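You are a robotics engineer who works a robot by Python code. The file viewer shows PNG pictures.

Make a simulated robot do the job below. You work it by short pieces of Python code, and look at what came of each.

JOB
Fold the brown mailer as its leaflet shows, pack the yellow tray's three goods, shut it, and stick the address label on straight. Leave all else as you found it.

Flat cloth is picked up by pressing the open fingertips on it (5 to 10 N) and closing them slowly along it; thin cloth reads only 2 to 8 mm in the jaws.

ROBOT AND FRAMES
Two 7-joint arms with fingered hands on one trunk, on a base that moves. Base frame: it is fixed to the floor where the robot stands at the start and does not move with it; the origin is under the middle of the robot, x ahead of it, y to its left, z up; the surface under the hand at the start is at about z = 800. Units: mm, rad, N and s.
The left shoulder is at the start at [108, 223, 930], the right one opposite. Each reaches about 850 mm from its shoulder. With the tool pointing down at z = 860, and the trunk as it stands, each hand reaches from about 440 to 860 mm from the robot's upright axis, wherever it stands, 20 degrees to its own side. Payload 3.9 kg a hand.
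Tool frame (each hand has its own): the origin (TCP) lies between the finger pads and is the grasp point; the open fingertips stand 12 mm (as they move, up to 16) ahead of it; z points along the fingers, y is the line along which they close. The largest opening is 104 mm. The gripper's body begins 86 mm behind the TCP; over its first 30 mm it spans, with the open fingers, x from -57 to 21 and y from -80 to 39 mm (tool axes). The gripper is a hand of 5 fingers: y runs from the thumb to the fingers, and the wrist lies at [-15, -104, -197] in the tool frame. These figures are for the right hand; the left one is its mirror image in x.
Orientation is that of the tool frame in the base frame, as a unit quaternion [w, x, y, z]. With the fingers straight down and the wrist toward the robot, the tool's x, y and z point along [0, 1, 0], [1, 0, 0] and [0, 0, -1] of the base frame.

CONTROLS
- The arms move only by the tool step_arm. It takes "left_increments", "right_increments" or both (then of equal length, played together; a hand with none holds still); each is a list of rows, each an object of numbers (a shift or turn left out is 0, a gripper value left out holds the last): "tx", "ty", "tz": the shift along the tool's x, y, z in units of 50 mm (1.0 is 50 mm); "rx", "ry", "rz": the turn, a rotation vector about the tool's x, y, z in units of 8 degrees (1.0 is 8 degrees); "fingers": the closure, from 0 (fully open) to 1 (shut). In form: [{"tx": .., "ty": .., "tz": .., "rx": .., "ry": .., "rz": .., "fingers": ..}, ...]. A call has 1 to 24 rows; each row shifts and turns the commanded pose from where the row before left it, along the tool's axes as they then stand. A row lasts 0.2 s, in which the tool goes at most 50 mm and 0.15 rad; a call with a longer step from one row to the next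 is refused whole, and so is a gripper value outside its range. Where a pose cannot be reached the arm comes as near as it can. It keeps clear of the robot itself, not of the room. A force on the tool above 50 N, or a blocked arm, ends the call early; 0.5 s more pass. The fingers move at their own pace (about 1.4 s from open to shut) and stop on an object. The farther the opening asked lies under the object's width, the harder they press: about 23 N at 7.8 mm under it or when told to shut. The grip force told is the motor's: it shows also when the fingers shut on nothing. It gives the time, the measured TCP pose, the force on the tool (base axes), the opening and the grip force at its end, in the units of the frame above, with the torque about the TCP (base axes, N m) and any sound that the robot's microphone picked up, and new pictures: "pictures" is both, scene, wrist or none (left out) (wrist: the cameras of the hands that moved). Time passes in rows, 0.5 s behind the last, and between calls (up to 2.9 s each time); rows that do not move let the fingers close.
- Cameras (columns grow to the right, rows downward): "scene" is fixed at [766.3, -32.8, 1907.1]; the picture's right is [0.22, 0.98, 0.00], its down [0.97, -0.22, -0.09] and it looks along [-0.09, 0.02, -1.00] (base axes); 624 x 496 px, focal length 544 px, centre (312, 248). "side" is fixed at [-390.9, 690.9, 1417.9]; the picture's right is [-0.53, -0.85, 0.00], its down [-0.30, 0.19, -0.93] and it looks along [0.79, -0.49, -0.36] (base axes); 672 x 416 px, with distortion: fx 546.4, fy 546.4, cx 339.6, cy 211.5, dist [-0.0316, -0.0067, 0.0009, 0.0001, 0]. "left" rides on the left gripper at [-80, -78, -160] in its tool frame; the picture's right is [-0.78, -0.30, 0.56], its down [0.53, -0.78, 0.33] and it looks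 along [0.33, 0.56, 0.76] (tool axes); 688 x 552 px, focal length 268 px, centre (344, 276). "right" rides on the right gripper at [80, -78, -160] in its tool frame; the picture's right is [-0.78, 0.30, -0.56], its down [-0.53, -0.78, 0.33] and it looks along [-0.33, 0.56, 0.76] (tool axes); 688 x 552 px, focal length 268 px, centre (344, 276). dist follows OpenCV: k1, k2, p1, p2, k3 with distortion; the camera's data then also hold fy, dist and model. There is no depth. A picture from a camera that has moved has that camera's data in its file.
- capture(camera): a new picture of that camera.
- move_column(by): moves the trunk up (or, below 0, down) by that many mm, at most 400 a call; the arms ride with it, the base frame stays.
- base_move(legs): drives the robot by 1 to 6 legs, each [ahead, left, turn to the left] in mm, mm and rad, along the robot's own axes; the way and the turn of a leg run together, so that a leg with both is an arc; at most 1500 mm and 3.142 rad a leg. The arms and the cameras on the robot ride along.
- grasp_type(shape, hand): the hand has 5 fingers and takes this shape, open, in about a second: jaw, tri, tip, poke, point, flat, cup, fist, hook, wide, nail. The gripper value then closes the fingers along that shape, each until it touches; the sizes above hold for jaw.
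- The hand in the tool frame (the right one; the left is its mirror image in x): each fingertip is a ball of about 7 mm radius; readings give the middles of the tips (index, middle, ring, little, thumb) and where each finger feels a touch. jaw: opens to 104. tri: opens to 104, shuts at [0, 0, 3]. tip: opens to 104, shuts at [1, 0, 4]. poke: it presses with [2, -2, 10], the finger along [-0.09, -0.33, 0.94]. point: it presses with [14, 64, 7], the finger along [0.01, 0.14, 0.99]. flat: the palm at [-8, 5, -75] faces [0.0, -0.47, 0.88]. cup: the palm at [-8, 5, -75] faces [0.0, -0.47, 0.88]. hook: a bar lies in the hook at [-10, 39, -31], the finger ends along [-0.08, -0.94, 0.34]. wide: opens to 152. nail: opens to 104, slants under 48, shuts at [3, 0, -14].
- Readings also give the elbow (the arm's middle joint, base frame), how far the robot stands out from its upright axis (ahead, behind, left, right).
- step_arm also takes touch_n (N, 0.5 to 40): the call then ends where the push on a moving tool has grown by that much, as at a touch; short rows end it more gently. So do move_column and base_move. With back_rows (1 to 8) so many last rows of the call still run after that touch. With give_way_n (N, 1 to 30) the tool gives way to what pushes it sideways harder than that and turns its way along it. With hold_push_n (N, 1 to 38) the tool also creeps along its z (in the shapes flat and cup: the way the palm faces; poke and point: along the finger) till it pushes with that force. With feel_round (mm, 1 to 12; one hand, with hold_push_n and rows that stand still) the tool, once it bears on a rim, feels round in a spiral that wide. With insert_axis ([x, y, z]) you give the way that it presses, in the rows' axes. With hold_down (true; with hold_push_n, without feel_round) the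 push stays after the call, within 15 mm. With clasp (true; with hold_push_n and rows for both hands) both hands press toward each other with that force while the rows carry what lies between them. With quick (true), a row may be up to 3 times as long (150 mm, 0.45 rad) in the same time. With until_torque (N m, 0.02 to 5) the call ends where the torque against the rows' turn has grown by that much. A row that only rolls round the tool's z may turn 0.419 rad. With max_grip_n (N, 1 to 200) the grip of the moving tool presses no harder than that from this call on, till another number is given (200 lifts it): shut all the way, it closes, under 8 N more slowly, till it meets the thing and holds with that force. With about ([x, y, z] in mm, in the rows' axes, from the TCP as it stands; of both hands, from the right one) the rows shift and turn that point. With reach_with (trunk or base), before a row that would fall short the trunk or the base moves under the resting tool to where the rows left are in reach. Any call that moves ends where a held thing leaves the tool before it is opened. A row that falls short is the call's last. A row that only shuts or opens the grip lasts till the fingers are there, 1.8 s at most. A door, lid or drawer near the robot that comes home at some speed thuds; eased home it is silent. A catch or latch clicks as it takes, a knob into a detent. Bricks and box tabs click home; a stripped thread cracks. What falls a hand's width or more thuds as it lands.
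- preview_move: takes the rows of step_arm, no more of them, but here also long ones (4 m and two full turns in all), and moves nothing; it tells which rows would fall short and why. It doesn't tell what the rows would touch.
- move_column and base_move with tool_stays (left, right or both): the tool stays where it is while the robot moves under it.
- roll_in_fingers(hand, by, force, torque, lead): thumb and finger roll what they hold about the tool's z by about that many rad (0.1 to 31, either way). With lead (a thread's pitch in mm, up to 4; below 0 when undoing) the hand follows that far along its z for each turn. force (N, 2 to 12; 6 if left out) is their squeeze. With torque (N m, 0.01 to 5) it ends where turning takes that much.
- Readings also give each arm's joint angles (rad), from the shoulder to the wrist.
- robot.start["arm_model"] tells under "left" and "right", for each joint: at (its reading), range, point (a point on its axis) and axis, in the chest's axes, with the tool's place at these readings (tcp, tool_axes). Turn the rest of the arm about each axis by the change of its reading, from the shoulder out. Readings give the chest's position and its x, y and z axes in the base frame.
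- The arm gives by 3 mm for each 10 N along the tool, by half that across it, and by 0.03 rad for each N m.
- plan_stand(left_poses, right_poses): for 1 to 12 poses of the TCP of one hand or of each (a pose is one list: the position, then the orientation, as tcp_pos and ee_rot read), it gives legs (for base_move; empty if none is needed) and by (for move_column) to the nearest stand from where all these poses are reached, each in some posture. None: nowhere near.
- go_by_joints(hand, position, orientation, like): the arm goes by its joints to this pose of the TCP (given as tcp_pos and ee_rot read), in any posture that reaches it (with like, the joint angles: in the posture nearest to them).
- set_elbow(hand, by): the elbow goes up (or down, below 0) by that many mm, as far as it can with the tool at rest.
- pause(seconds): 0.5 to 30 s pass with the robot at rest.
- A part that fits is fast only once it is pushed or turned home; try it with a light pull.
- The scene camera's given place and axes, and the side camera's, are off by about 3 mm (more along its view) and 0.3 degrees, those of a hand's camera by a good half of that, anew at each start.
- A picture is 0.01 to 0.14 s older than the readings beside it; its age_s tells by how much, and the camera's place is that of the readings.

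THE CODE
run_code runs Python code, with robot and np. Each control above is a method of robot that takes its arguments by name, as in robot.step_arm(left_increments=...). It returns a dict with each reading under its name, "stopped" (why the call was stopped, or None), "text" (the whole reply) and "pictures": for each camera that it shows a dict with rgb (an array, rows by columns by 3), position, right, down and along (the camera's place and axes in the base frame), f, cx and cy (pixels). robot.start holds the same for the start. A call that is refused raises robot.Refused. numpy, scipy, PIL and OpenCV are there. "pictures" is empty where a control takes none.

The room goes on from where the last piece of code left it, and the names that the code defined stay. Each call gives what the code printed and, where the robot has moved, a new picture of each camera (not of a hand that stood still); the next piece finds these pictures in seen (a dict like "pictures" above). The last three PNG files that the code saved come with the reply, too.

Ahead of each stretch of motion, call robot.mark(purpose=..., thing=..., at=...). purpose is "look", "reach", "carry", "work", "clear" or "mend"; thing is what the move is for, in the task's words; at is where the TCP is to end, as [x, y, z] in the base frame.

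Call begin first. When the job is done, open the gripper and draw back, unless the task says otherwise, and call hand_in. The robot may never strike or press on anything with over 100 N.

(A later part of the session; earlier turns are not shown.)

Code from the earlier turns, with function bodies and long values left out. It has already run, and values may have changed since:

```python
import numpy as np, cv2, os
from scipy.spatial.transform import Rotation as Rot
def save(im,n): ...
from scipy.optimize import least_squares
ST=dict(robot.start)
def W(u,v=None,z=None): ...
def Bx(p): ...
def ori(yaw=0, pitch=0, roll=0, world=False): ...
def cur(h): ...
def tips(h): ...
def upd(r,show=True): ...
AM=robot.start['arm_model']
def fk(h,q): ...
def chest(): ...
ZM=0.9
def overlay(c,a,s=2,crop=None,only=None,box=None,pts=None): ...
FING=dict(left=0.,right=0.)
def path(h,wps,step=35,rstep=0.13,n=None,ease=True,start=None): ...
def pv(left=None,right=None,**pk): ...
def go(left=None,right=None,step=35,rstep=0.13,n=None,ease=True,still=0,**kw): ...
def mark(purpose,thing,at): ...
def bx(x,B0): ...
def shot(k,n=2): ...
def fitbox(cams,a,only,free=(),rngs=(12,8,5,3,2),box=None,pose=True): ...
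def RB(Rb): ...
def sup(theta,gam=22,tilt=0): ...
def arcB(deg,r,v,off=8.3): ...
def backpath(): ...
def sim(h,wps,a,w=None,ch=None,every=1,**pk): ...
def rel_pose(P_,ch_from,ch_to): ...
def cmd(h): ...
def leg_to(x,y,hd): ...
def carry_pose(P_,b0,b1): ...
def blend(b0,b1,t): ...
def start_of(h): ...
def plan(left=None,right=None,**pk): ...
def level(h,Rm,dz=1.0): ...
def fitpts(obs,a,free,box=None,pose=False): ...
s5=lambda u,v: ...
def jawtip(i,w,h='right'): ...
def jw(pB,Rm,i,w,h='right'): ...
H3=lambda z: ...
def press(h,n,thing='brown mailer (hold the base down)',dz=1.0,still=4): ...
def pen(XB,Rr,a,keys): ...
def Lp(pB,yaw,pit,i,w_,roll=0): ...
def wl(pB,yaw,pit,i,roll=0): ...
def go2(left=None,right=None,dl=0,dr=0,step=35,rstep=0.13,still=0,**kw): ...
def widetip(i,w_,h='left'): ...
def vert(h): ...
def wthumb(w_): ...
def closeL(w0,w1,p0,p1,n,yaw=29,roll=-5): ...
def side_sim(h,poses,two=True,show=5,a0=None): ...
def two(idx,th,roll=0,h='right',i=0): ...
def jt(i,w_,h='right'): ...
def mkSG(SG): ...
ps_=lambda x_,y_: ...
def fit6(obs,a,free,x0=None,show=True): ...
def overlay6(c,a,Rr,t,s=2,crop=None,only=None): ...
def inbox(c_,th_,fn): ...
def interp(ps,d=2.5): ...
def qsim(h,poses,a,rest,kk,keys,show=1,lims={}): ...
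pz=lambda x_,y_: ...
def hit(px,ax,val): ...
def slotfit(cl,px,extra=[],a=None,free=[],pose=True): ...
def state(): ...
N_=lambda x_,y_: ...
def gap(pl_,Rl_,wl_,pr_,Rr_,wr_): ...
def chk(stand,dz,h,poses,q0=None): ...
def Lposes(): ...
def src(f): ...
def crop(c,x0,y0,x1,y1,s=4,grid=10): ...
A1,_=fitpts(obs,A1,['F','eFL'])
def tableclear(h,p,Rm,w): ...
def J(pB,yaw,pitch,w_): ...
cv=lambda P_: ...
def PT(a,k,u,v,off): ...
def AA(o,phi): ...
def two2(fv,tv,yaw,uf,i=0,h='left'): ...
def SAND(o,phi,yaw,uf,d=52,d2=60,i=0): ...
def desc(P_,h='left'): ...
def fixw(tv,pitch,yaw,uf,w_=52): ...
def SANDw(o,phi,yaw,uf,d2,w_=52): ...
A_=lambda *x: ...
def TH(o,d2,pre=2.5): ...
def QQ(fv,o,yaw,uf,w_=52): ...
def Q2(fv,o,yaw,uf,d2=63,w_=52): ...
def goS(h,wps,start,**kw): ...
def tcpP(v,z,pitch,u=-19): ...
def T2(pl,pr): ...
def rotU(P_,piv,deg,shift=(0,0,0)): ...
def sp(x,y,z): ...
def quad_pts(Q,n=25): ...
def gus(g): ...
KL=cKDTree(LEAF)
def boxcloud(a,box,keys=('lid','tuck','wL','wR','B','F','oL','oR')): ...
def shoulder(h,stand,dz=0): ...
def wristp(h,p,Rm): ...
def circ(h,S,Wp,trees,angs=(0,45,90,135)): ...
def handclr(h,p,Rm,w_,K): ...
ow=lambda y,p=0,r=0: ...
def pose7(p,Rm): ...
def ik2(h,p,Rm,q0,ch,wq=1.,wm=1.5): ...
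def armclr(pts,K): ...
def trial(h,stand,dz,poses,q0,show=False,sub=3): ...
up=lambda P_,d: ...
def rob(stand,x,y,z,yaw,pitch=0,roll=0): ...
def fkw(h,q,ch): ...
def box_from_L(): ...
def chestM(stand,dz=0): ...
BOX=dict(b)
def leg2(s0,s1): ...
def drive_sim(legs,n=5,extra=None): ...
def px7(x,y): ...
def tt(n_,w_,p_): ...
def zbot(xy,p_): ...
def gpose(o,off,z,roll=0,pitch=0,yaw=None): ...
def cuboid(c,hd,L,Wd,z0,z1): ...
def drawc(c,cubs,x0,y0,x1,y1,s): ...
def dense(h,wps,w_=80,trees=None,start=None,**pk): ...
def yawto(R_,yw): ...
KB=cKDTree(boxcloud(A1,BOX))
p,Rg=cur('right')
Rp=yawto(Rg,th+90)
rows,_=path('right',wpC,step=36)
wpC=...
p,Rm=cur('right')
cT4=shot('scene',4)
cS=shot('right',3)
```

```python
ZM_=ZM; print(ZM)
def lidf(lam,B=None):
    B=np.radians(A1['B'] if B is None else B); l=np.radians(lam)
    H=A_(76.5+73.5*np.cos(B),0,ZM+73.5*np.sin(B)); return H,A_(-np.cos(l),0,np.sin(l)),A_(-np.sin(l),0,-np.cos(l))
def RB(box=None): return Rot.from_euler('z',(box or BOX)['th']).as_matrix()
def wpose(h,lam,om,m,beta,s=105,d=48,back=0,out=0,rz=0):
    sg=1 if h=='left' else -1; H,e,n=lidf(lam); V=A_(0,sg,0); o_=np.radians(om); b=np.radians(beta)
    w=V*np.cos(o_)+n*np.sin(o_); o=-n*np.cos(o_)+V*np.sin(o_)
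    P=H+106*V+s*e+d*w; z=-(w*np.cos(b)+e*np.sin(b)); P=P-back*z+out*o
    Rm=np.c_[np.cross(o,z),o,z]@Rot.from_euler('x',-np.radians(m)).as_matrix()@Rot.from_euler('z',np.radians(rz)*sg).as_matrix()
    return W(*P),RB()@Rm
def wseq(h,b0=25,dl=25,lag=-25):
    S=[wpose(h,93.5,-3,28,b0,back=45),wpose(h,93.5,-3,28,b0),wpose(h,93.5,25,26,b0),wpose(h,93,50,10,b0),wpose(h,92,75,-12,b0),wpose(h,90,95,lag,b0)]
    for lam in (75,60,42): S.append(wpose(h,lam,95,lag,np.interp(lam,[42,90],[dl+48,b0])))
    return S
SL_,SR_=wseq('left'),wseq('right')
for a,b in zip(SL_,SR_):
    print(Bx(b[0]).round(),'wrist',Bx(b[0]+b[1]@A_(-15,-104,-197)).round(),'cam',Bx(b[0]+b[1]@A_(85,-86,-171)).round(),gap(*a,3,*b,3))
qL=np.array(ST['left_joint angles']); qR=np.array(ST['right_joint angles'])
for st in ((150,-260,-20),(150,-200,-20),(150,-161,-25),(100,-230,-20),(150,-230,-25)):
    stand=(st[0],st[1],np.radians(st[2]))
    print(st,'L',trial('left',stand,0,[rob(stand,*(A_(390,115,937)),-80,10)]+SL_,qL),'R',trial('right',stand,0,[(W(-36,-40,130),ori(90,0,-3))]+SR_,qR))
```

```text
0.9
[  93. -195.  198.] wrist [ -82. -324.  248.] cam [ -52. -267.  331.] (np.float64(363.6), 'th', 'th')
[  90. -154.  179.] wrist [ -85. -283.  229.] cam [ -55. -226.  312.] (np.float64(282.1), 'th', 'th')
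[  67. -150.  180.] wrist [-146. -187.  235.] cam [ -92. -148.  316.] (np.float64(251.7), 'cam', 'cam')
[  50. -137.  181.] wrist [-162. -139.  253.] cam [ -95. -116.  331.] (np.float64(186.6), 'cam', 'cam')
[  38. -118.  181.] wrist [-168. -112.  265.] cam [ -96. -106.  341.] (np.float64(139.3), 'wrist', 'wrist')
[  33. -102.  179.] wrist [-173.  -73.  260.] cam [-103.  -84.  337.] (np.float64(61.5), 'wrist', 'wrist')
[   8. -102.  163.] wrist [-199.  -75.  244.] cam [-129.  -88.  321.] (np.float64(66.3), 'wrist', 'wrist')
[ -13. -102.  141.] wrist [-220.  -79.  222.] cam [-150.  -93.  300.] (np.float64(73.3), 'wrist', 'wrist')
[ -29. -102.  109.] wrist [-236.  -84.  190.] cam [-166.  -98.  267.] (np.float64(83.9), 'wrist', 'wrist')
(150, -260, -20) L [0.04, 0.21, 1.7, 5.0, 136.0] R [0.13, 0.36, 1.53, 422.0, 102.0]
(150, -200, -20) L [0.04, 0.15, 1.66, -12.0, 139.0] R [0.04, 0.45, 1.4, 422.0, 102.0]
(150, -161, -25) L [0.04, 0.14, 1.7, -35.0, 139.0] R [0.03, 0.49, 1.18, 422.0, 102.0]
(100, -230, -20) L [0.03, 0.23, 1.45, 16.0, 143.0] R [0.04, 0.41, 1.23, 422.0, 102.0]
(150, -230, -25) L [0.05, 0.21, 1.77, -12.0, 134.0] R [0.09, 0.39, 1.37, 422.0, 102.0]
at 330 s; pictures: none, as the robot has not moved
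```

```python
stand=(150,-260,np.radians(-20))
trial('left',stand,0,[rob(stand,*(A_(390,115,937)),-80,10)]+SL_,qL,show=True)
trial('right',stand,0,[(W(-36,-40,130),ori(90,0,-3))]+SR_,qR,show=True)
for st in ((150,-320,-20),(120,-300,-20),(100,-280,-25),(60,-260,-20),(150,-330,-15),(110,-330,-10),(150,-280,-35)):
    stand=(st[0],st[1],np.radians(st[2]))
    print(st,'L',trial('left',stand,0,[rob(stand,*(A_(390,115,937)),-80,10)]+SL_,qL),'R',trial('right',stand,0,[(W(-36,-40,130),ori(90,0,-3))]+SR_,qR))
```

```text
[ 556. -285.  937.] 0.0 [ 1.3  1.  -1.1  2.1 -1.4  1.   2.7] elbow [ 510.  132. 1054.] [np.float64(24.0), np.float64(236.0)]
   [ 810. -287.  998.] 0.0 [ 1.6  1.1 -1.7  1.7  0.3 -0.2  2.5] elbow [ 515.  136. 1101.] [np.float64(8.0), np.float64(194.0)]
   [ 793. -324.  979.] 0.0 [ 1.1  0.9 -1.2  1.7  0.5 -0.4  2. ] elbow [ 513.  115. 1023.] [np.float64(5.0), np.float64(169.0)]
   [ 770. -320.  981.] 0.0 [ 0.7  0.6 -0.6  2.  -0.  -1.1  2. ] elbow [478.  39. 901.] [np.float64(8.0), np.float64(143.0)]
   [ 750. -326.  981.] 0.0 [ 0.6  0.3 -0.5  2.1 -0.2 -1.4  1.9] elbow [446. -50. 853.] [np.float64(16.0), np.float64(141.0)]
   [ 733. -340.  981.] 0.0 [ 0.6  0.1 -0.4  2.1 -0.3 -1.5  1.9] elbow [ 427. -101.  842.] [np.float64(48.0), np.float64(139.0)]
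   [ 722. -353.  980.] 0.0 [ 0.6 -0.  -0.5  2.  -0.5 -1.6  2. ] elbow [ 410. -133.  838.] [np.float64(82.0), np.float64(136.0)]
   [ 698. -344.  964.] 0.0 [ 0.5 -0.  -0.5  2.1 -0.6 -1.6  2.1] elbow [ 384. -123.  823.] [np.float64(105.0), np.float64(140.0)]
   [ 679. -337.  942.] 0.0 [ 0.4  0.  -0.5  2.2 -0.6 -1.5  2.1] elbow [ 356. -109.  810.] [np.float64(117.0), np.float64(151.0)]
   [ 664. -332.  909.] 0.0 [ 0.3  0.  -0.5  2.2 -0.6 -1.4  2.1] elbow [325. -88. 798.] [np.float64(133.0), np.float64(150.0)]
   [ 608. -462.  930.] 0.0 [ 1.6  0.5 -1.4  1.5  1.8 -1.1 -0.7] elbow [ 321. -722. 1092.] [np.float64(555.0), np.float64(102.0)]
   [ 675. -652.  998.] 0.1 [ 0.9  0.9 -0.8  1.7  0.8 -0.5  1.5] elbow [ 175. -773.  987.] [np.float64(641.0), np.float64(135.0)]
   [ 686. -613.  979.] 0.0 [ 0.8  0.8 -0.7  1.8  0.7 -0.6  1.6] elbow [ 194. -744.  945.] [np.float64(641.0), np.float64(169.0)]
   [ 666. -601.  981.] 0.0 [ 0.6  0.4 -0.5  2.  -0.1 -1.2  1.8] elbow [ 221. -643.  859.] [np.float64(544.0), np.float64(142.0)]
   [ 655. -583.  981.] 0.0 [ 0.6  0.2 -0.5  2.  -0.3 -1.4  1.8] elbow [ 249. -585.  844.] [np.float64(502.0), np.float64(138.0)]
   [ 650. -562.  981.] 0.0 [ 0.6  0.1 -0.5  2.  -0.4 -1.6  1.9] elbow [ 265. -551.  842.] [np.float64(479.0), np.float64(138.0)]
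   [ 651. -544.  980.] 0.0 [ 0.6 -0.  -0.5  2.  -0.6 -1.6  2.1] elbow [ 273. -519.  840.] [np.float64(440.0), np.float64(135.0)]
   [ 627. -535.  964.] 0.0 [ 0.5 -0.  -0.5  2.1 -0.6 -1.6  2.1] elbow [ 247. -510.  825.] [np.float64(435.0), np.float64(139.0)]
   [ 608. -528.  942.] 0.0 [ 0.4 -0.  -0.5  2.1 -0.6 -1.5  2.1] elbow [ 217. -502.  811.] [np.float64(429.0), np.float64(151.0)]
   [ 593. -523.  909.] 0.0 [ 0.3  0.  -0.6  2.2 -0.7 -1.5  2.2] elbow [ 179. -499.  799.] [np.float64(422.0), np.float64(150.0)]
(150, -320, -20) L [0.03, 0.21, 1.71, 24.0, 134.0] R [0.03, 0.27, 1.56, 422.0, 102.0]
(120, -300, -20) L [0.03, 0.23, 1.58, 28.0, 140.0] R [0.07, 0.31, 1.4, 422.0, 102.0]
(100, -280, -25) L [0.03, 0.25, 1.56, 27.0, 141.0] R [0.08, 0.32, 1.16, 422.0, 102.0]
(60, -260, -20) L [0.03, 0.24, 1.25, 36.0, 143.0] R [0.08, 0.37, 1.01, 422.0, 102.0]
(150, -330, -15) L [0.03, 0.21, 1.63, 30.0, 137.0] R [0.03, 0.27, 1.65, 422.0, 102.0]
(110, -330, -10) L [0.02, 0.21, 1.34, 44.0, 143.0] R [0.03, 0.3, 1.56, 422.0, 102.0]
(150, -280, -35) L [0.04, 0.3, 1.91, -7.0, 126.0] R [0.04, 0.28, 1.23, 422.0, 102.0]
at 330 s; pictures: none, as the robot has not moved
```

```python
def armtable(pts):
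    X=np.vstack([np.linspace(pts[1],pts[3],15),np.linspace(pts[3],pts[5],20)]); rr=np.r_[[60]*15,np.linspace(60,44,20)]
    dx=(402.6-0.0461*(X[:,1]+675.4))-X[:,0]; dz=X[:,2]-800.4; dy=-660-X[:,1]
    d=np.sqrt(np.maximum(dx,0)**2+np.maximum(dz,0)**2+np.maximum(dy,0)**2)-rr; return int(d.min())
def swivel(h,p,Rm,q0,ch,zs=(-300,-250,-200,-150,-100,-50,0,50)):
    cp,cR=ch; pc=cR.T@(p-cp); Rc_=cR.T@Rm; rg=np.array(AM[h]['range']); out=[]; q=np.array(q0)
    for z in zs:
        def f(q):
            a,b,P_=fk(h,q); return np.r_[a-pc,200*Rot.from_matrix(b@Rc_.T).as_rotvec(),.3*(P_[3][2]-z),.2*(q-q0)]
        s=least_squares(f,np.clip(q,rg[:,0]+1e-3,rg[:,1]-1e-3),bounds=(rg[:,0],rg[:,1]),max_nfev=40); q=s.x; pts=fk(h,q)[2]@cR.T+cp
        if np.linalg.norm(s.fun[:6])<1.5 and abs(s.fun[6])<3: out.append((z,armtable(pts),armclr(pts,KL),round(float(np.delete(np.minimum(q-rg[:,0],rg[:,1]-q),3).min()),1)))
    return out
for st,dz in (((110,-330,-10),0),((110,-300,-15),100),((60,-300,-15),0),((150,-300,-15),150)):
    stand=(st[0],st[1],np.radians(st[2])); ch=chestM(stand,dz); print(st,dz)
    for i,q0 in ((1,A_(1.1,.9,-1.2,1.7,.5,-.4,2.)),(5,A_(.6,0,-.5,2,-.5,-1.6,2)),(8,A_(.3,0,-.5,2.2,-.6,-1.4,2.1))):
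        print('  ',i,swivel('left',*SL_[i],q0,ch))
```

```text
(110, -330, -10) 0
   1 [(-200, 36, 68, 0.7), (-150, 87, 47, 1.0), (-100, 136, 46, 1.1), (-50, 184, 50, 1.2), (0, 184, 59, 0.8), (50, 184, 71, 0.5)]
   5 [(-250, -8, 155, 0.4), (-200, 36, 92, 0.5), (-150, 84, 82, 0.4), (-100, 133, 85, 0.2), (-50, 182, 97, 0.1)]
   8 [(-300, 16, 184, 0.5), (-250, -3, 112, 0.6), (-200, 39, 89, 0.3), (-150, 87, 84, 0.1)]
(110, -300, -15) 100
   1 [(-250, 90, 97, 0.6), (-200, 140, 62, 1.0), (-150, 184, 56, 1.1), (-100, 184, 57, 1.2), (-50, 184, 64, 0.8), (0, 184, 75, 0.4), (50, 184, 94, 0.0)]
   5 [(-300, 81, 232, 0.3), (-250, 90, 140, 0.6), (-200, 137, 117, 0.3), (-150, 185, 111, 0.1)]
   8 [(-300, 74, 182, 0.5), (-250, 94, 138, 0.2), (-200, 138, 119, 0.0)]
(60, -300, -15) 0
   1 [(-150, 85, 60, 0.9), (-100, 135, 54, 1.1), (-50, 184, 58, 1.1), (0, 185, 66, 0.0)]
   5 [(-250, 25, 217, 0.2), (-200, 35, 119, 0.6), (-150, 84, 104, 0.5), (-100, 133, 105, 0.3), (-50, 182, 117, 0.1)]
   8 [(-300, 39, 222, 0.3), (-250, 6, 133, 0.6), (-200, 39, 106, 0.4), (-150, 87, 100, 0.1), (-100, 128, 103, 0.0)]
(150, -300, -15) 150
   1 [(-250, 143, 70, 0.8), (-200, 184, 56, 1.1), (-150, 184, 53, 0.8)]
   5 [(-300, 100, 184, 0.5), (-250, 142, 130, 0.3), (-200, 188, 110, 0.1)]
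   8 [(-300, 108, 180, 0.3), (-250, 144, 134, 0.0)]
at 330 s; pictures: none, as the robot has not moved
```

```python
p,Rm=cur('right'); f104=1-105/152
mark('clear','sample bottle (let go in the mailer)',p+[0,0,100])
r=upd(robot.step_arm(right_increments=[{'fingers':f104}])); FING['right']=f104
print(np.array([Bx(t) for t in tips('right')]).round())
if ST['right_grip_width']>97:
    r=upd(robot.move_column(by=100)); state(); print(ST['chest position'],ST['chest axes'])
```

```text
t 331.1 stopped: None
  l tcpB [-511.2  487.6  137.5] F [-0.  -0.2 -0.3] w 44.9 gf 0.0 idx [-483.1  475.1  139. ] th [-539.5  494.6  129.5]
  r tcpB [-34.  -40.   18.8] F [-0.5 -0.6 -0.7] w 105.2 gf 0.1 idx [-39.5  19.8  16.7] th [ -34.5 -101.    17.2]
   | left_mean force: [0.16, -0.08, -0.11]
   | right_mean force: [0.19, 0.24, 0.11]
   | right joints allow a turn about the tool's z of: [1.396, -2.967]
[[ -40.   20.   17.]
 [ -22.   19.   17.]
 [  -7.   20.   23.]
 [   6.   18.   45.]
 [ -34. -101.   17.]]
t 332.9 stopped: None
  l tcpB [-510.9  487.4  237.3] F [ 0.5 -0.6 -0.1] w 44.9 gf 0.1 idx [-482.8  474.9  238.8] th [-539.2  494.4  229.2]
  r tcpB [-35.3 -41.2 117.2] F [-0.4  0.4 -0.8] w 97.2 gf 0.1 idx [-40.9  18.6 115.1] th [ -35.9 -101.2  116. ]
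left tcp [-510.9  487.4  237.3] yaw -14.0 pitch 9.8 roll 0.3 [array([-483.,  475.,  239.]), array([-479.,  491.,  239.]), array([-476.,  507.,  242.]), array([-472.,  522.,  255.]), array([-539.,  494.,  229.])]
right tcp [-35.3 -41.2 117.2] yaw 90.0 pitch 0.4 roll -8.2 [array([-41.,  19., 115.]), array([-23.,  18., 116.]), array([ -9.,  19., 122.]), array([  4.,  16., 144.]), array([ -36., -101.,  116.])]
[131.0, -183.7, 1225.6] [[0.7024, 0.7117, -0.01], [-0.7118, 0.7024, 0.0009], [0.0076, 0.0065, 0.9999]]
at 333 s; pictures: scene, right, left, side
```

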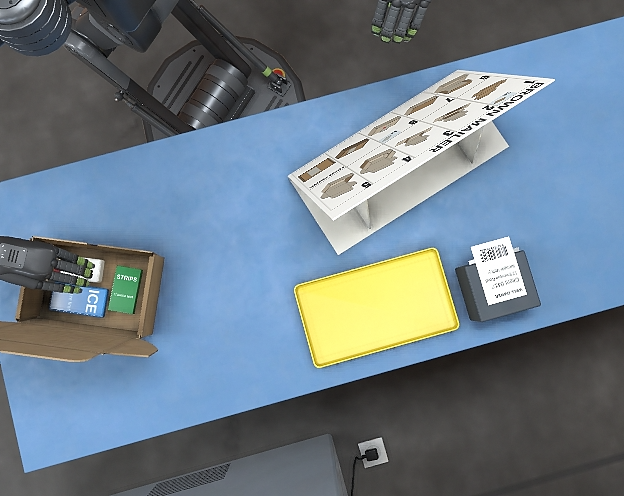

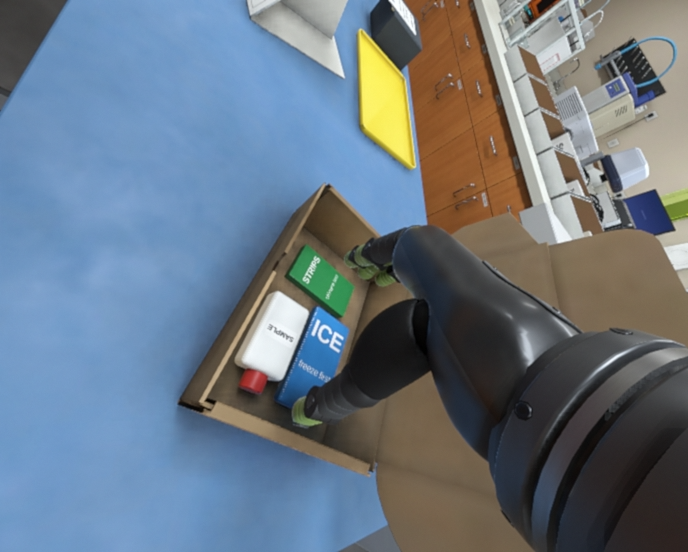

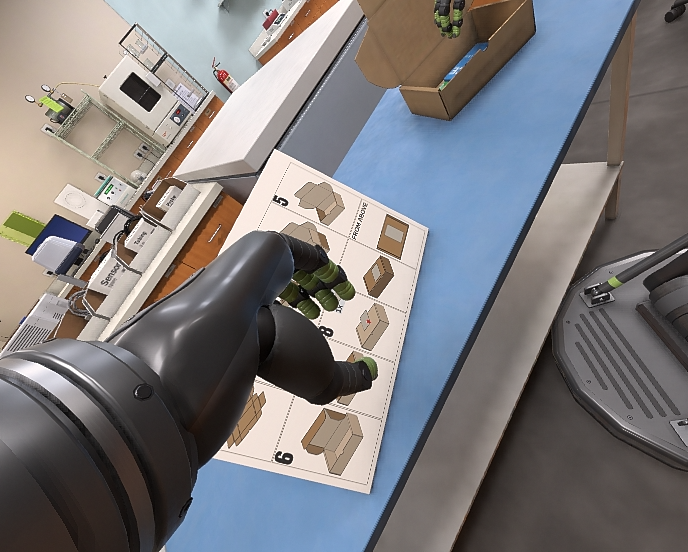

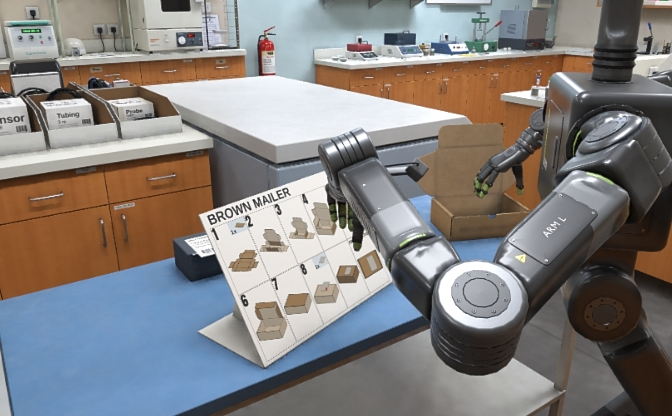

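```python
def tuckpt(lam,tau,r_=52,off=8.5,v=0):
    H,e,n=lidf(lam); t=np.radians(tau); T=H+149.5*e
    return T+r_*(e*np.cos(t)+n*np.sin(t))+off*(-n*np.cos(t)+e*np.sin(t))+A_(0,v,0)
def lidpt(lam,s,off=8.5,v=0):
    H,e,n=lidf(lam); return H+s*e-off*n+A_(0,v,0)
def at(pB,Rm,tp): return (W(*pB)-Rm@np.array(tp,float),Rm)
Nseq=[at(tuckpt(l,t,v=-25),ori(0,pt,0),(-2.5,45,4)) for l,t,pt in ((42,-25,30),(42,0,30),(42,45,40),(42,100,48),(22,102,52))]
Lseq=[at(lidpt(l,70,v=30),ori(-70,40,0),(2.5,45,4)) for l in (60,42,22,0)]
qL=np.array(ST['left_joint angles']); qR=np.array(ST['right_joint angles'])
s0=np.array(ST['robot x, y, heading'])
def moved(h,stand):
    p,Rm=cur(h); Rz=Rot.from_euler('z',stand[2]-s0[2]).as_matrix(); return (Rz@(p-[s0[0],s0[1],0])+[stand[0],stand[1],0],Rz@Rm)
for st in ((130,-300,-15),(150,-300,-15),(150,-270,-12),(150,-240,-15),(150,-260,-20)):
    stand=(st[0],st[1],np.radians(st[2]))
    print(st,'L',trial('left',stand,0,[moved('left',stand)]+SL_+Lseq,qL),'R',trial('right',stand,0,[moved('right',stand)]+SR_+Nseq,qR))
    ch=chestM(stand,0)
    for i,q0 in ((1,A_(1.1,.9,-1.2,1.7,.5,-.4,2.)),(8,A_(.3,0,-.5,2.2,-.6,-1.4,2.1))): print('  ',i,swivel('left',*SL_[i],q0,ch))
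```

```text
(130, -300, -15) L [0.02, 0.34, 0.85, 41.0, 99.0] R [1.48, 0.0, 1.59, 348.0, 143.0]
   1 [(-250, 113, 78, 0.7), (-200, 163, 60, 1.0), (-150, 184, 56, 1.1), (-100, 184, 60, 1.0), (-50, 184, 69, 0.6), (0, 184, 85, 0.2)]
   8 [(-300, 79, 175, 0.4), (-250, 113, 134, 0.1)]
(150, -300, -15) L [0.02, 0.32, 1.0, 35.0, 99.0] R [0.56, 0.0, 1.67, 348.0, 143.0]
   1 [(-250, 113, 66, 0.8), (-200, 163, 52, 1.0), (-150, 184, 49, 1.2)]
   8 [(-300, 73, 162, 0.4), (-250, 113, 119, 0.1)]
(150, -270, -12) L [0.02, 0.28, 0.87, 32.0, 99.0] R [0.31, 0.0, 1.66, 348.0, 143.0]
   1 [(-250, 113, 66, 0.7), (-200, 163, 49, 0.9), (-150, 184, 46, 1.0)]
   8 [(-300, 71, 159, 0.4), (-250, 113, 115, 0.1)]
(150, -240, -15) L [0.02, 0.27, 0.9, 23.0, 99.0] R [0.36, 0.0, 1.54, 348.0, 143.0]
   1 [(-250, 113, 55, 0.7), (-200, 163, 39, 0.9), (-150, 184, 37, 1.0), (-100, 186, 41, 0.0)]
   8 [(-300, 67, 144, 0.4), (-250, 113, 100, 0.1)]
(150, -260, -20) L [0.02, 0.32, 1.07, 22.0, 99.0] R [0.2, 0.0, 1.51, 348.0, 143.0]
   1 [(-250, 113, 49, 0.9), (-200, 163, 36, 1.1), (-150, 184, 35, 0.9), (-100, 186, 39, 0.0)]
   8 [(-300, 65, 135, 0.3), (-250, 113, 91, 0.1)]
at 333 s; pictures: none, as the robot has not moved
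```

```python
stand=(150,-300,np.radians(-15))
print(qR,qL)
trial('right',stand,0,[moved('right',stand)]+SR_+Nseq,qR,show=True)
trial('left',stand,0,[moved('left',stand)]+SL_+Lseq,qL,show=True)
lg=leg2(s0,stand); print(lg); drive_sim([lg],n=6)
```

```text
[ 1.517  2.501 -1.946  2.049  2.035 -0.726 -1.276] [ 0.953  0.883 -0.805  2.009 -1.478  1.21   2.679]
   [ 113. -846.  918.] 0.0 [ 1.3  2.4 -1.9  2.1  2.2 -0.6 -1.4] elbow [-185. -675. 1272.] [np.float64(717.0), np.float64(507.0)]
   [ 675. -652.  998.] 0.1 [ 1.4  1.  -1.9  1.7  2.5  0.4  0.3] elbow [ 220. -821. 1189.] [np.float64(689.0), np.float64(194.0)]
   [ 686. -613.  979.] 0.0 [ 1.3  0.9 -1.9  1.7  2.6  0.5  0.1] elbow [ 242. -807. 1166.] [np.float64(646.0), np.float64(169.0)]
   [ 666. -601.  981.] 0.0 [ 0.9  0.8 -1.4  1.9  2.9  1.2 -0.4] elbow [ 240. -774. 1076.] [np.float64(544.0), np.float64(143.0)]
   [ 655. -583.  981.] 0.0 [ 0.4  0.3 -0.6  1.9  2.7  1.3 -0.9] elbow [ 206. -642.  941.] [np.float64(502.0), np.float64(145.0)]
   [ 650. -562.  981.] 0.0 [ 0.3  0.  -0.5  1.9  2.5  1.3 -1.1] elbow [ 204. -550.  916.] [np.float64(479.0), np.float64(156.0)]
   [ 651. -544.  980.] 0.0 [ 0.3 -0.  -0.5  1.9  2.4  1.4 -0.9] elbow [ 213. -526.  918.] [np.float64(440.0), np.float64(160.0)]
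   [ 627. -535.  964.] 0.0 [ 0.2 -0.  -0.6  1.9  2.4  1.4 -0.8] elbow [ 187. -528.  909.] [np.float64(435.0), np.float64(161.0)]
   [ 608. -528.  942.] 0.0 [ 0.1  0.  -0.6  1.9  2.3  1.3 -0.7] elbow [ 160. -529.  903.] [np.float64(429.0), np.float64(159.0)]
   [ 593. -523.  909.] 0.0 [ 0.1  0.1 -0.6  1.9  2.3  1.3 -0.6] elbow [ 134. -535.  899.] [np.float64(422.0), np.float64(150.0)]
   [ 569. -429. 1007.] 0.0 [ 0.4  0.  -0.9  2.2  2.5  1.6 -2.4] elbow [ 233. -547.  927.] [np.float64(428.0), np.float64(187.0)]
   [ 550. -422.  997.] 0.0 [ 0.3  0.  -0.9  2.2  2.5  1.6 -2.4] elbow [ 208. -533.  916.] [np.float64(430.0), np.float64(236.0)]
   [ 536. -417.  955.] 0.0 [ 0.1  0.1 -1.   2.1  2.2  1.4 -2.2] elbow [ 148. -554.  903.] [np.float64(403.0), np.float64(250.0)]
   [ 556. -424.  904.] 0.0 [ 0.1  0.2 -1.   1.9  2.   1.2 -1.9] elbow [ 129. -565.  902.] [np.float64(369.0), np.float64(203.0)]
   [ 548. -422.  848.] 0.0 [ 0.   0.2 -1.   1.7  1.7  1.1 -1.6] elbow [ 111. -560.  900.] [np.float64(348.0), np.float64(199.0)]
   [ 557. -291. 1038.] 0.0 [ 1.2  1.  -1.1  2.  -1.4  1.   2.6] elbow [ 463.  116. 1157.] [np.float64(120.0), np.float64(283.0)]
   [ 810. -287.  998.] 0.0 [ 1.1  0.9 -1.4  1.4  0.1  0.   2.4] elbow [ 472.   90. 1125.] [np.float64(35.0), np.float64(194.0)]
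   [ 793. -324.  979.] 0.0 [ 1.   0.8 -1.2  1.4  0.5 -0.1  1.9] elbow [ 467.   72. 1089.] [np.float64(40.0), np.float64(169.0)]
   [ 770. -320.  981.] 0.0 [ 0.4  0.4 -0.5  1.8 -0.1 -0.7  1.9] elbow [378.  -4. 953.] [np.float64(67.0), np.float64(143.0)]
   [ 750. -326.  981.] 0.0 [ 0.4  0.2 -0.4  1.8 -0.3 -1.   1.9] elbow [352. -61. 929.] [np.float64(129.0), np.float64(145.0)]
   [ 733. -340.  981.] 0.0 [ 0.4  0.1 -0.4  1.9 -0.4 -1.2  2. ] elbow [346. -85. 925.] [np.float64(156.0), np.float64(157.0)]
   [ 722. -353.  980.] 0.0 [ 0.3  0.  -0.5  1.9 -0.5 -1.2  2.2] elbow [ 335. -112.  921.] [np.float64(170.0), np.float64(162.0)]
   [ 698. -344.  964.] 0.0 [ 0.2  0.1 -0.5  1.9 -0.6 -1.2  2.2] elbow [ 309. -100.  911.] [np.float64(183.0), np.float64(162.0)]
   [ 679. -337.  942.] 0.0 [ 0.2  0.1 -0.5  1.9 -0.6 -1.1  2.2] elbow [280. -90. 904.] [np.float64(196.0), np.float64(159.0)]
   [ 664. -332.  909.] 0.0 [ 0.1  0.1 -0.5  1.9 -0.6 -1.   2.3] elbow [251. -81. 899.] [np.float64(208.0), np.float64(149.0)]
   [ 714. -391.  914.] 0.0 [ 0.9  0.5 -1.   1.  -0.8  0.9  1.6] elbow [ 481.  -18. 1047.] [np.float64(58.0), np.float64(99.0)]
   [ 696. -384.  902.] 0.0 [ 0.9  0.5 -1.   1.1 -0.8  0.9  1.6] elbow [ 474.   -0. 1044.] [np.float64(57.0), np.float64(104.0)]
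   [ 682. -379.  883.] 0.0 [ 0.8  0.6 -1.   1.1 -0.7  0.8  1.5] elbow [ 466.    9. 1038.] [np.float64(52.0), np.float64(117.0)]
   [ 674. -376.  857.] 0.0 [ 0.8  0.5 -1.1  1.1 -0.7  0.8  1.4] elbow [ 459.    7. 1028.] [np.float64(48.0), np.float64(115.0)]
[-40.24758399388497, -139.448647541537, -1.0537993877991494]
[ 162. -183.] 35 ('l', array([ 415.,  136., 1038.]), ('idx', 474), ('lit', 119), 660, 247) ('r', array([ 558., -561.,  918.]), ('idx', 33), ('idxP', 506), 182, 498)
[ 168. -207.] 25 ('l', array([ 473.,   63., 1038.]), ('idx', 390), ('lit', 95), 586, 205) ('r', array([ 492., -647.,  918.]), ('idx', 94), ('idxP', 593), 266, 544)
[ 170. -231.] 15 ('l', array([ 518.,  -18., 1038.]), ('idx', 309), ('lit', 88), 512, 178) ('r', array([ 412., -721.,  918.]), ('idx', 192), ('idxP', 674), 367, 590)
[ 168. -255.] 5 ('l', array([ 547., -106., 1038.]), ('mid', 233), ('th', 124), 440, 162) ('r', array([ 320., -780.,  918.]), ('idx', 293), ('idxP', 750), 438, 634)
[ 161. -278.] -5 ('l', array([ 561., -198., 1038.]), ('mid', 178), ('wrist', 168), 368, 146) ('r', array([ 220., -822.,  918.]), ('idxP', 391), ('idxP', 821), 469, 677)
[ 151. -300.] -15 ('l', array([ 558., -291., 1038.]), ('mid', 162), ('wrist', 218), 287, 115) ('r', array([ 113., -846.,  918.]), ('idxP', 487), ('idxP', 886), 507, 716)
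at 333 s; pictures: none, as the robot has not moved
```

```python
stand=A_(142,-300,np.radians(-15)); mid=(s0+stand)/2; mid[0]=146
legs=[leg2(s0,mid),leg2(mid,stand)]; print(legs)
q=qR.copy(); pR,RR=cur('right')
for t in np.linspace(0,1,7):
    q,e_,pts,m=ik2('right',pR,RR,q,chestM(s0+(stand-s0)*t),wm=.3); print(round(e_,2),q.round(2),pts[3].round(),armclr(pts,KB))
mark('reach','brown mailer (lid wings)',moved('left',stand)[0])
r=upd(robot.base_move(legs=legs,tool_stays='right')); state()
print(ST['robot x, y, heading'],ST['right_joint angles'],ST['left_joint angles'],ST['right_elbow'],ST['left_elbow'])
```

```text
[[-40.745154340945334, -57.33446218190313, -0.5268996938995747], [-4.1622696096817045, -70.05081887779791, -0.5268996938995747]]
0.0 [ 1.51  2.49 -1.95  2.05  2.04 -0.71 -1.27] [ 294. -641. 1235.] 114
0.01 [ 1.47  2.16 -1.91  2.08  1.91 -0.61 -1.03] [ 315. -690. 1236.] 114
0.01 [ 1.47  1.82 -1.86  2.05  1.76 -0.59 -0.8 ] [ 332. -725. 1226.] 114
0.0 [ 1.48  1.48 -1.83  1.97  1.68 -0.61 -0.65] [ 343. -746. 1215.] 114
0.0 [ 1.48  1.16 -1.8   1.85  1.67 -0.63 -0.59] [ 346. -754. 1205.] 114
0.0 [ 1.47  0.85 -1.77  1.7   1.7  -0.67 -0.61] [ 340. -752. 1195.] 114
0.0 [ 1.45  0.55 -1.72  1.53  1.74 -0.72 -0.68] [ 327. -741. 1184.] 114
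t 342.2 stopped: None
  l tcpB [-149.6  106.7  237.7] F [ 0.2 -0.3 -0.1] w 44.9 gf 0.0 idx [-145.8   76.2  239.2] th [-158.2  134.5  229.6]
  r tcpB [-33.  -31.6 120.7] F [ 1.   0.9 -0.5] w 97.2 gf 0.0 idx [-40.   28.  118.1] th [-32.1 -91.6 120. ]
left tcp [-149.6  106.7  237.7] yaw -73.0 pitch 9.7 roll 0.3 [array([-146.,   76.,  239.]), array([-130.,   81.,  240.]), array([-114.,   87.,  242.]), array([-100.,   91.,  256.]), array([-158.,  135.,  230.])]
right tcp [-33.  -31.6 120.7] yaw 91.4 pitch -0.1 roll -7.7 [array([-40.,  28., 118.]), array([-22.,  28., 118.]), array([ -8.,  29., 124.]), array([  6.,  27., 147.]), array([-32., -92., 120.])]
[140.2, -308.0, -0.241] [1.454, 0.553, -1.702, 1.552, 1.714, -0.749, -0.637] [0.965, 0.885, -0.799, 2.018, -1.473, 1.216, 2.691] [340.5, -744.9, 1179.1] [445.9, 103.2, 1105.9]
at 342 s; pictures: scene, right, left, side
```

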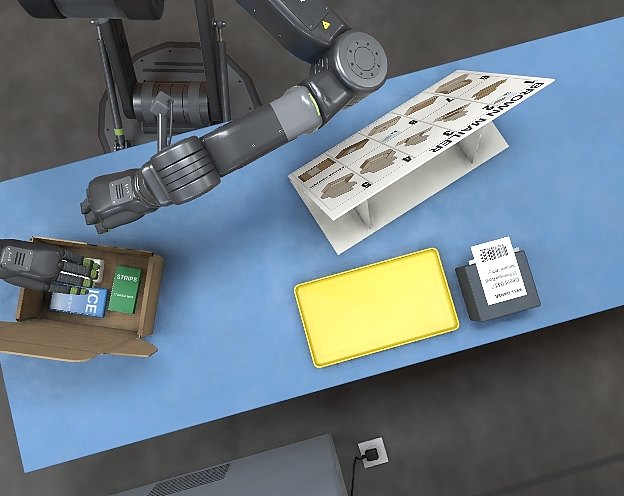

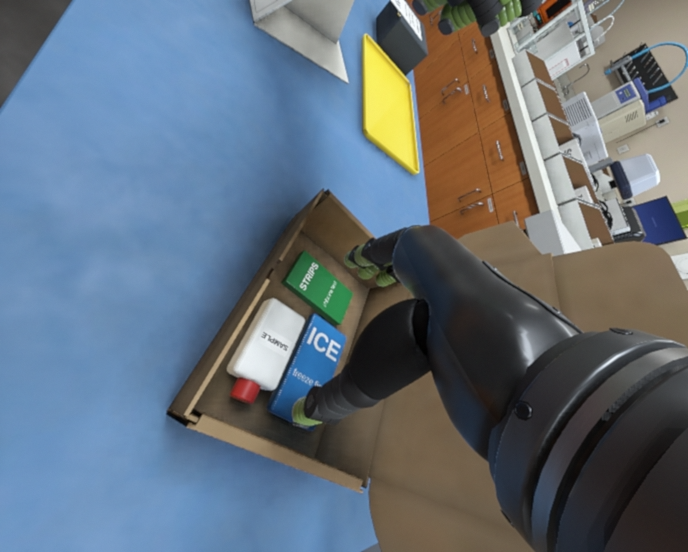

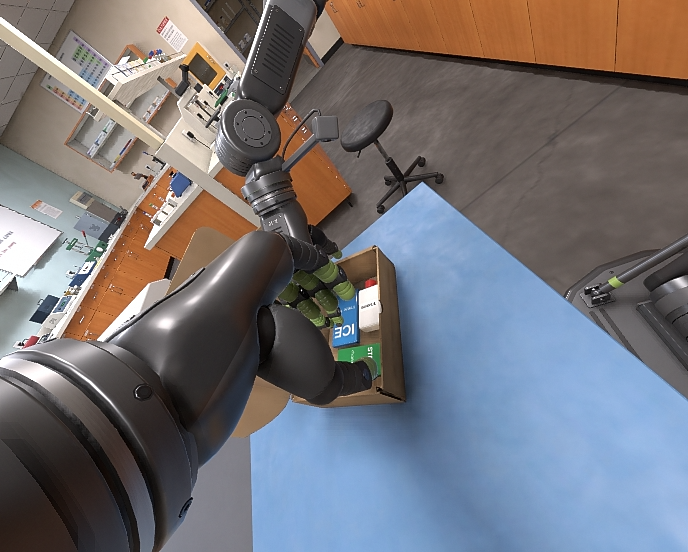

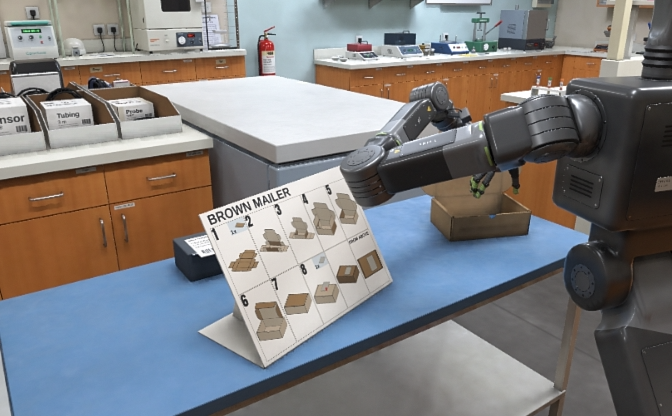

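```python
mark('reach','brown mailer (lid wings)',cur('left')[0])
r=upd(robot.grasp_type(shape='tri',hand='left'),show=False); FING['left']=0.
r=upd(robot.grasp_type(shape='tri',hand='right')); FING['right']=0.
print(ST['left_fingertips']); print(ST['right_fingertips'])
cT=shot('scene',4); cD=shot('side',3); cR=shot('right',3); cL=shot('left',3)
a_,b_=fitbox([cT,cD,cR,cL],A1,only=('F','oL','sL','oR','sR','lid','wL','wR','tuck'),free=('F','B','lid','wL','wR','tuck'),rngs=(5,3,2),box=BOX)
save(overlay(cT,a_,s=5,crop=(0,220,180,370),box=b_),'a.png')
save(overlay(cR,a_,s=2,crop=(150,150,688,552),box=b_),'b.png')
save(overlay(cL,a_,s=3,crop=(160,200,430,460),box=b_),'c.png')
```

```text
t 344.3 stopped: None
  l tcpB [-149.4  107.1  237.6] F [0.  0.5 0.8] w 96.7 gf 0.1 idx [-140.3   48.5  244.1] th [-166.7  164.   226.1]
  r tcpB [-33.  -31.5 120.5] F [-0.7 -0.2 -0.5] w 94.7 gf 0.1 idx [-42.6  27.  115.9] th [-32.1 -91.5 119.8]
[[-8.4, 58.9, 3.5], [7.5, 58.5, 4.2], [24.1, -6.9, -54.7], [36.6, -6.9, -61.9], [0.1, -60.6, 1.3]]
[[8.7, 58.7, 3.3], [-9.7, 58.8, 4.4], [-25.3, -6.2, -51.6], [-36.8, -8.3, -54.7], [0.7, -60.0, 0.7]]
fit n [153, 81, 135, 89] med 0.24 [ 654.5 -440.1  800.4] -20.11 {'F': np.float64(85.7), 'B': np.float64(87.6), 'eBR': 90, 'eFR': 90, 'oR': 90, 'eBL': 90, 'iR': 181, 'eFL': 90, 'sR': 88, 'lid': np.float64(-4.7), 'wL': np.float64(-1.8), 'oL': 90, 'iL': 181, 'sL': 88, 'wR': np.float64(-1.2), 'tuck': np.float64(2.9)}
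at 346 s; pictures: scene, left, side, a.png, b.png, c.png
```

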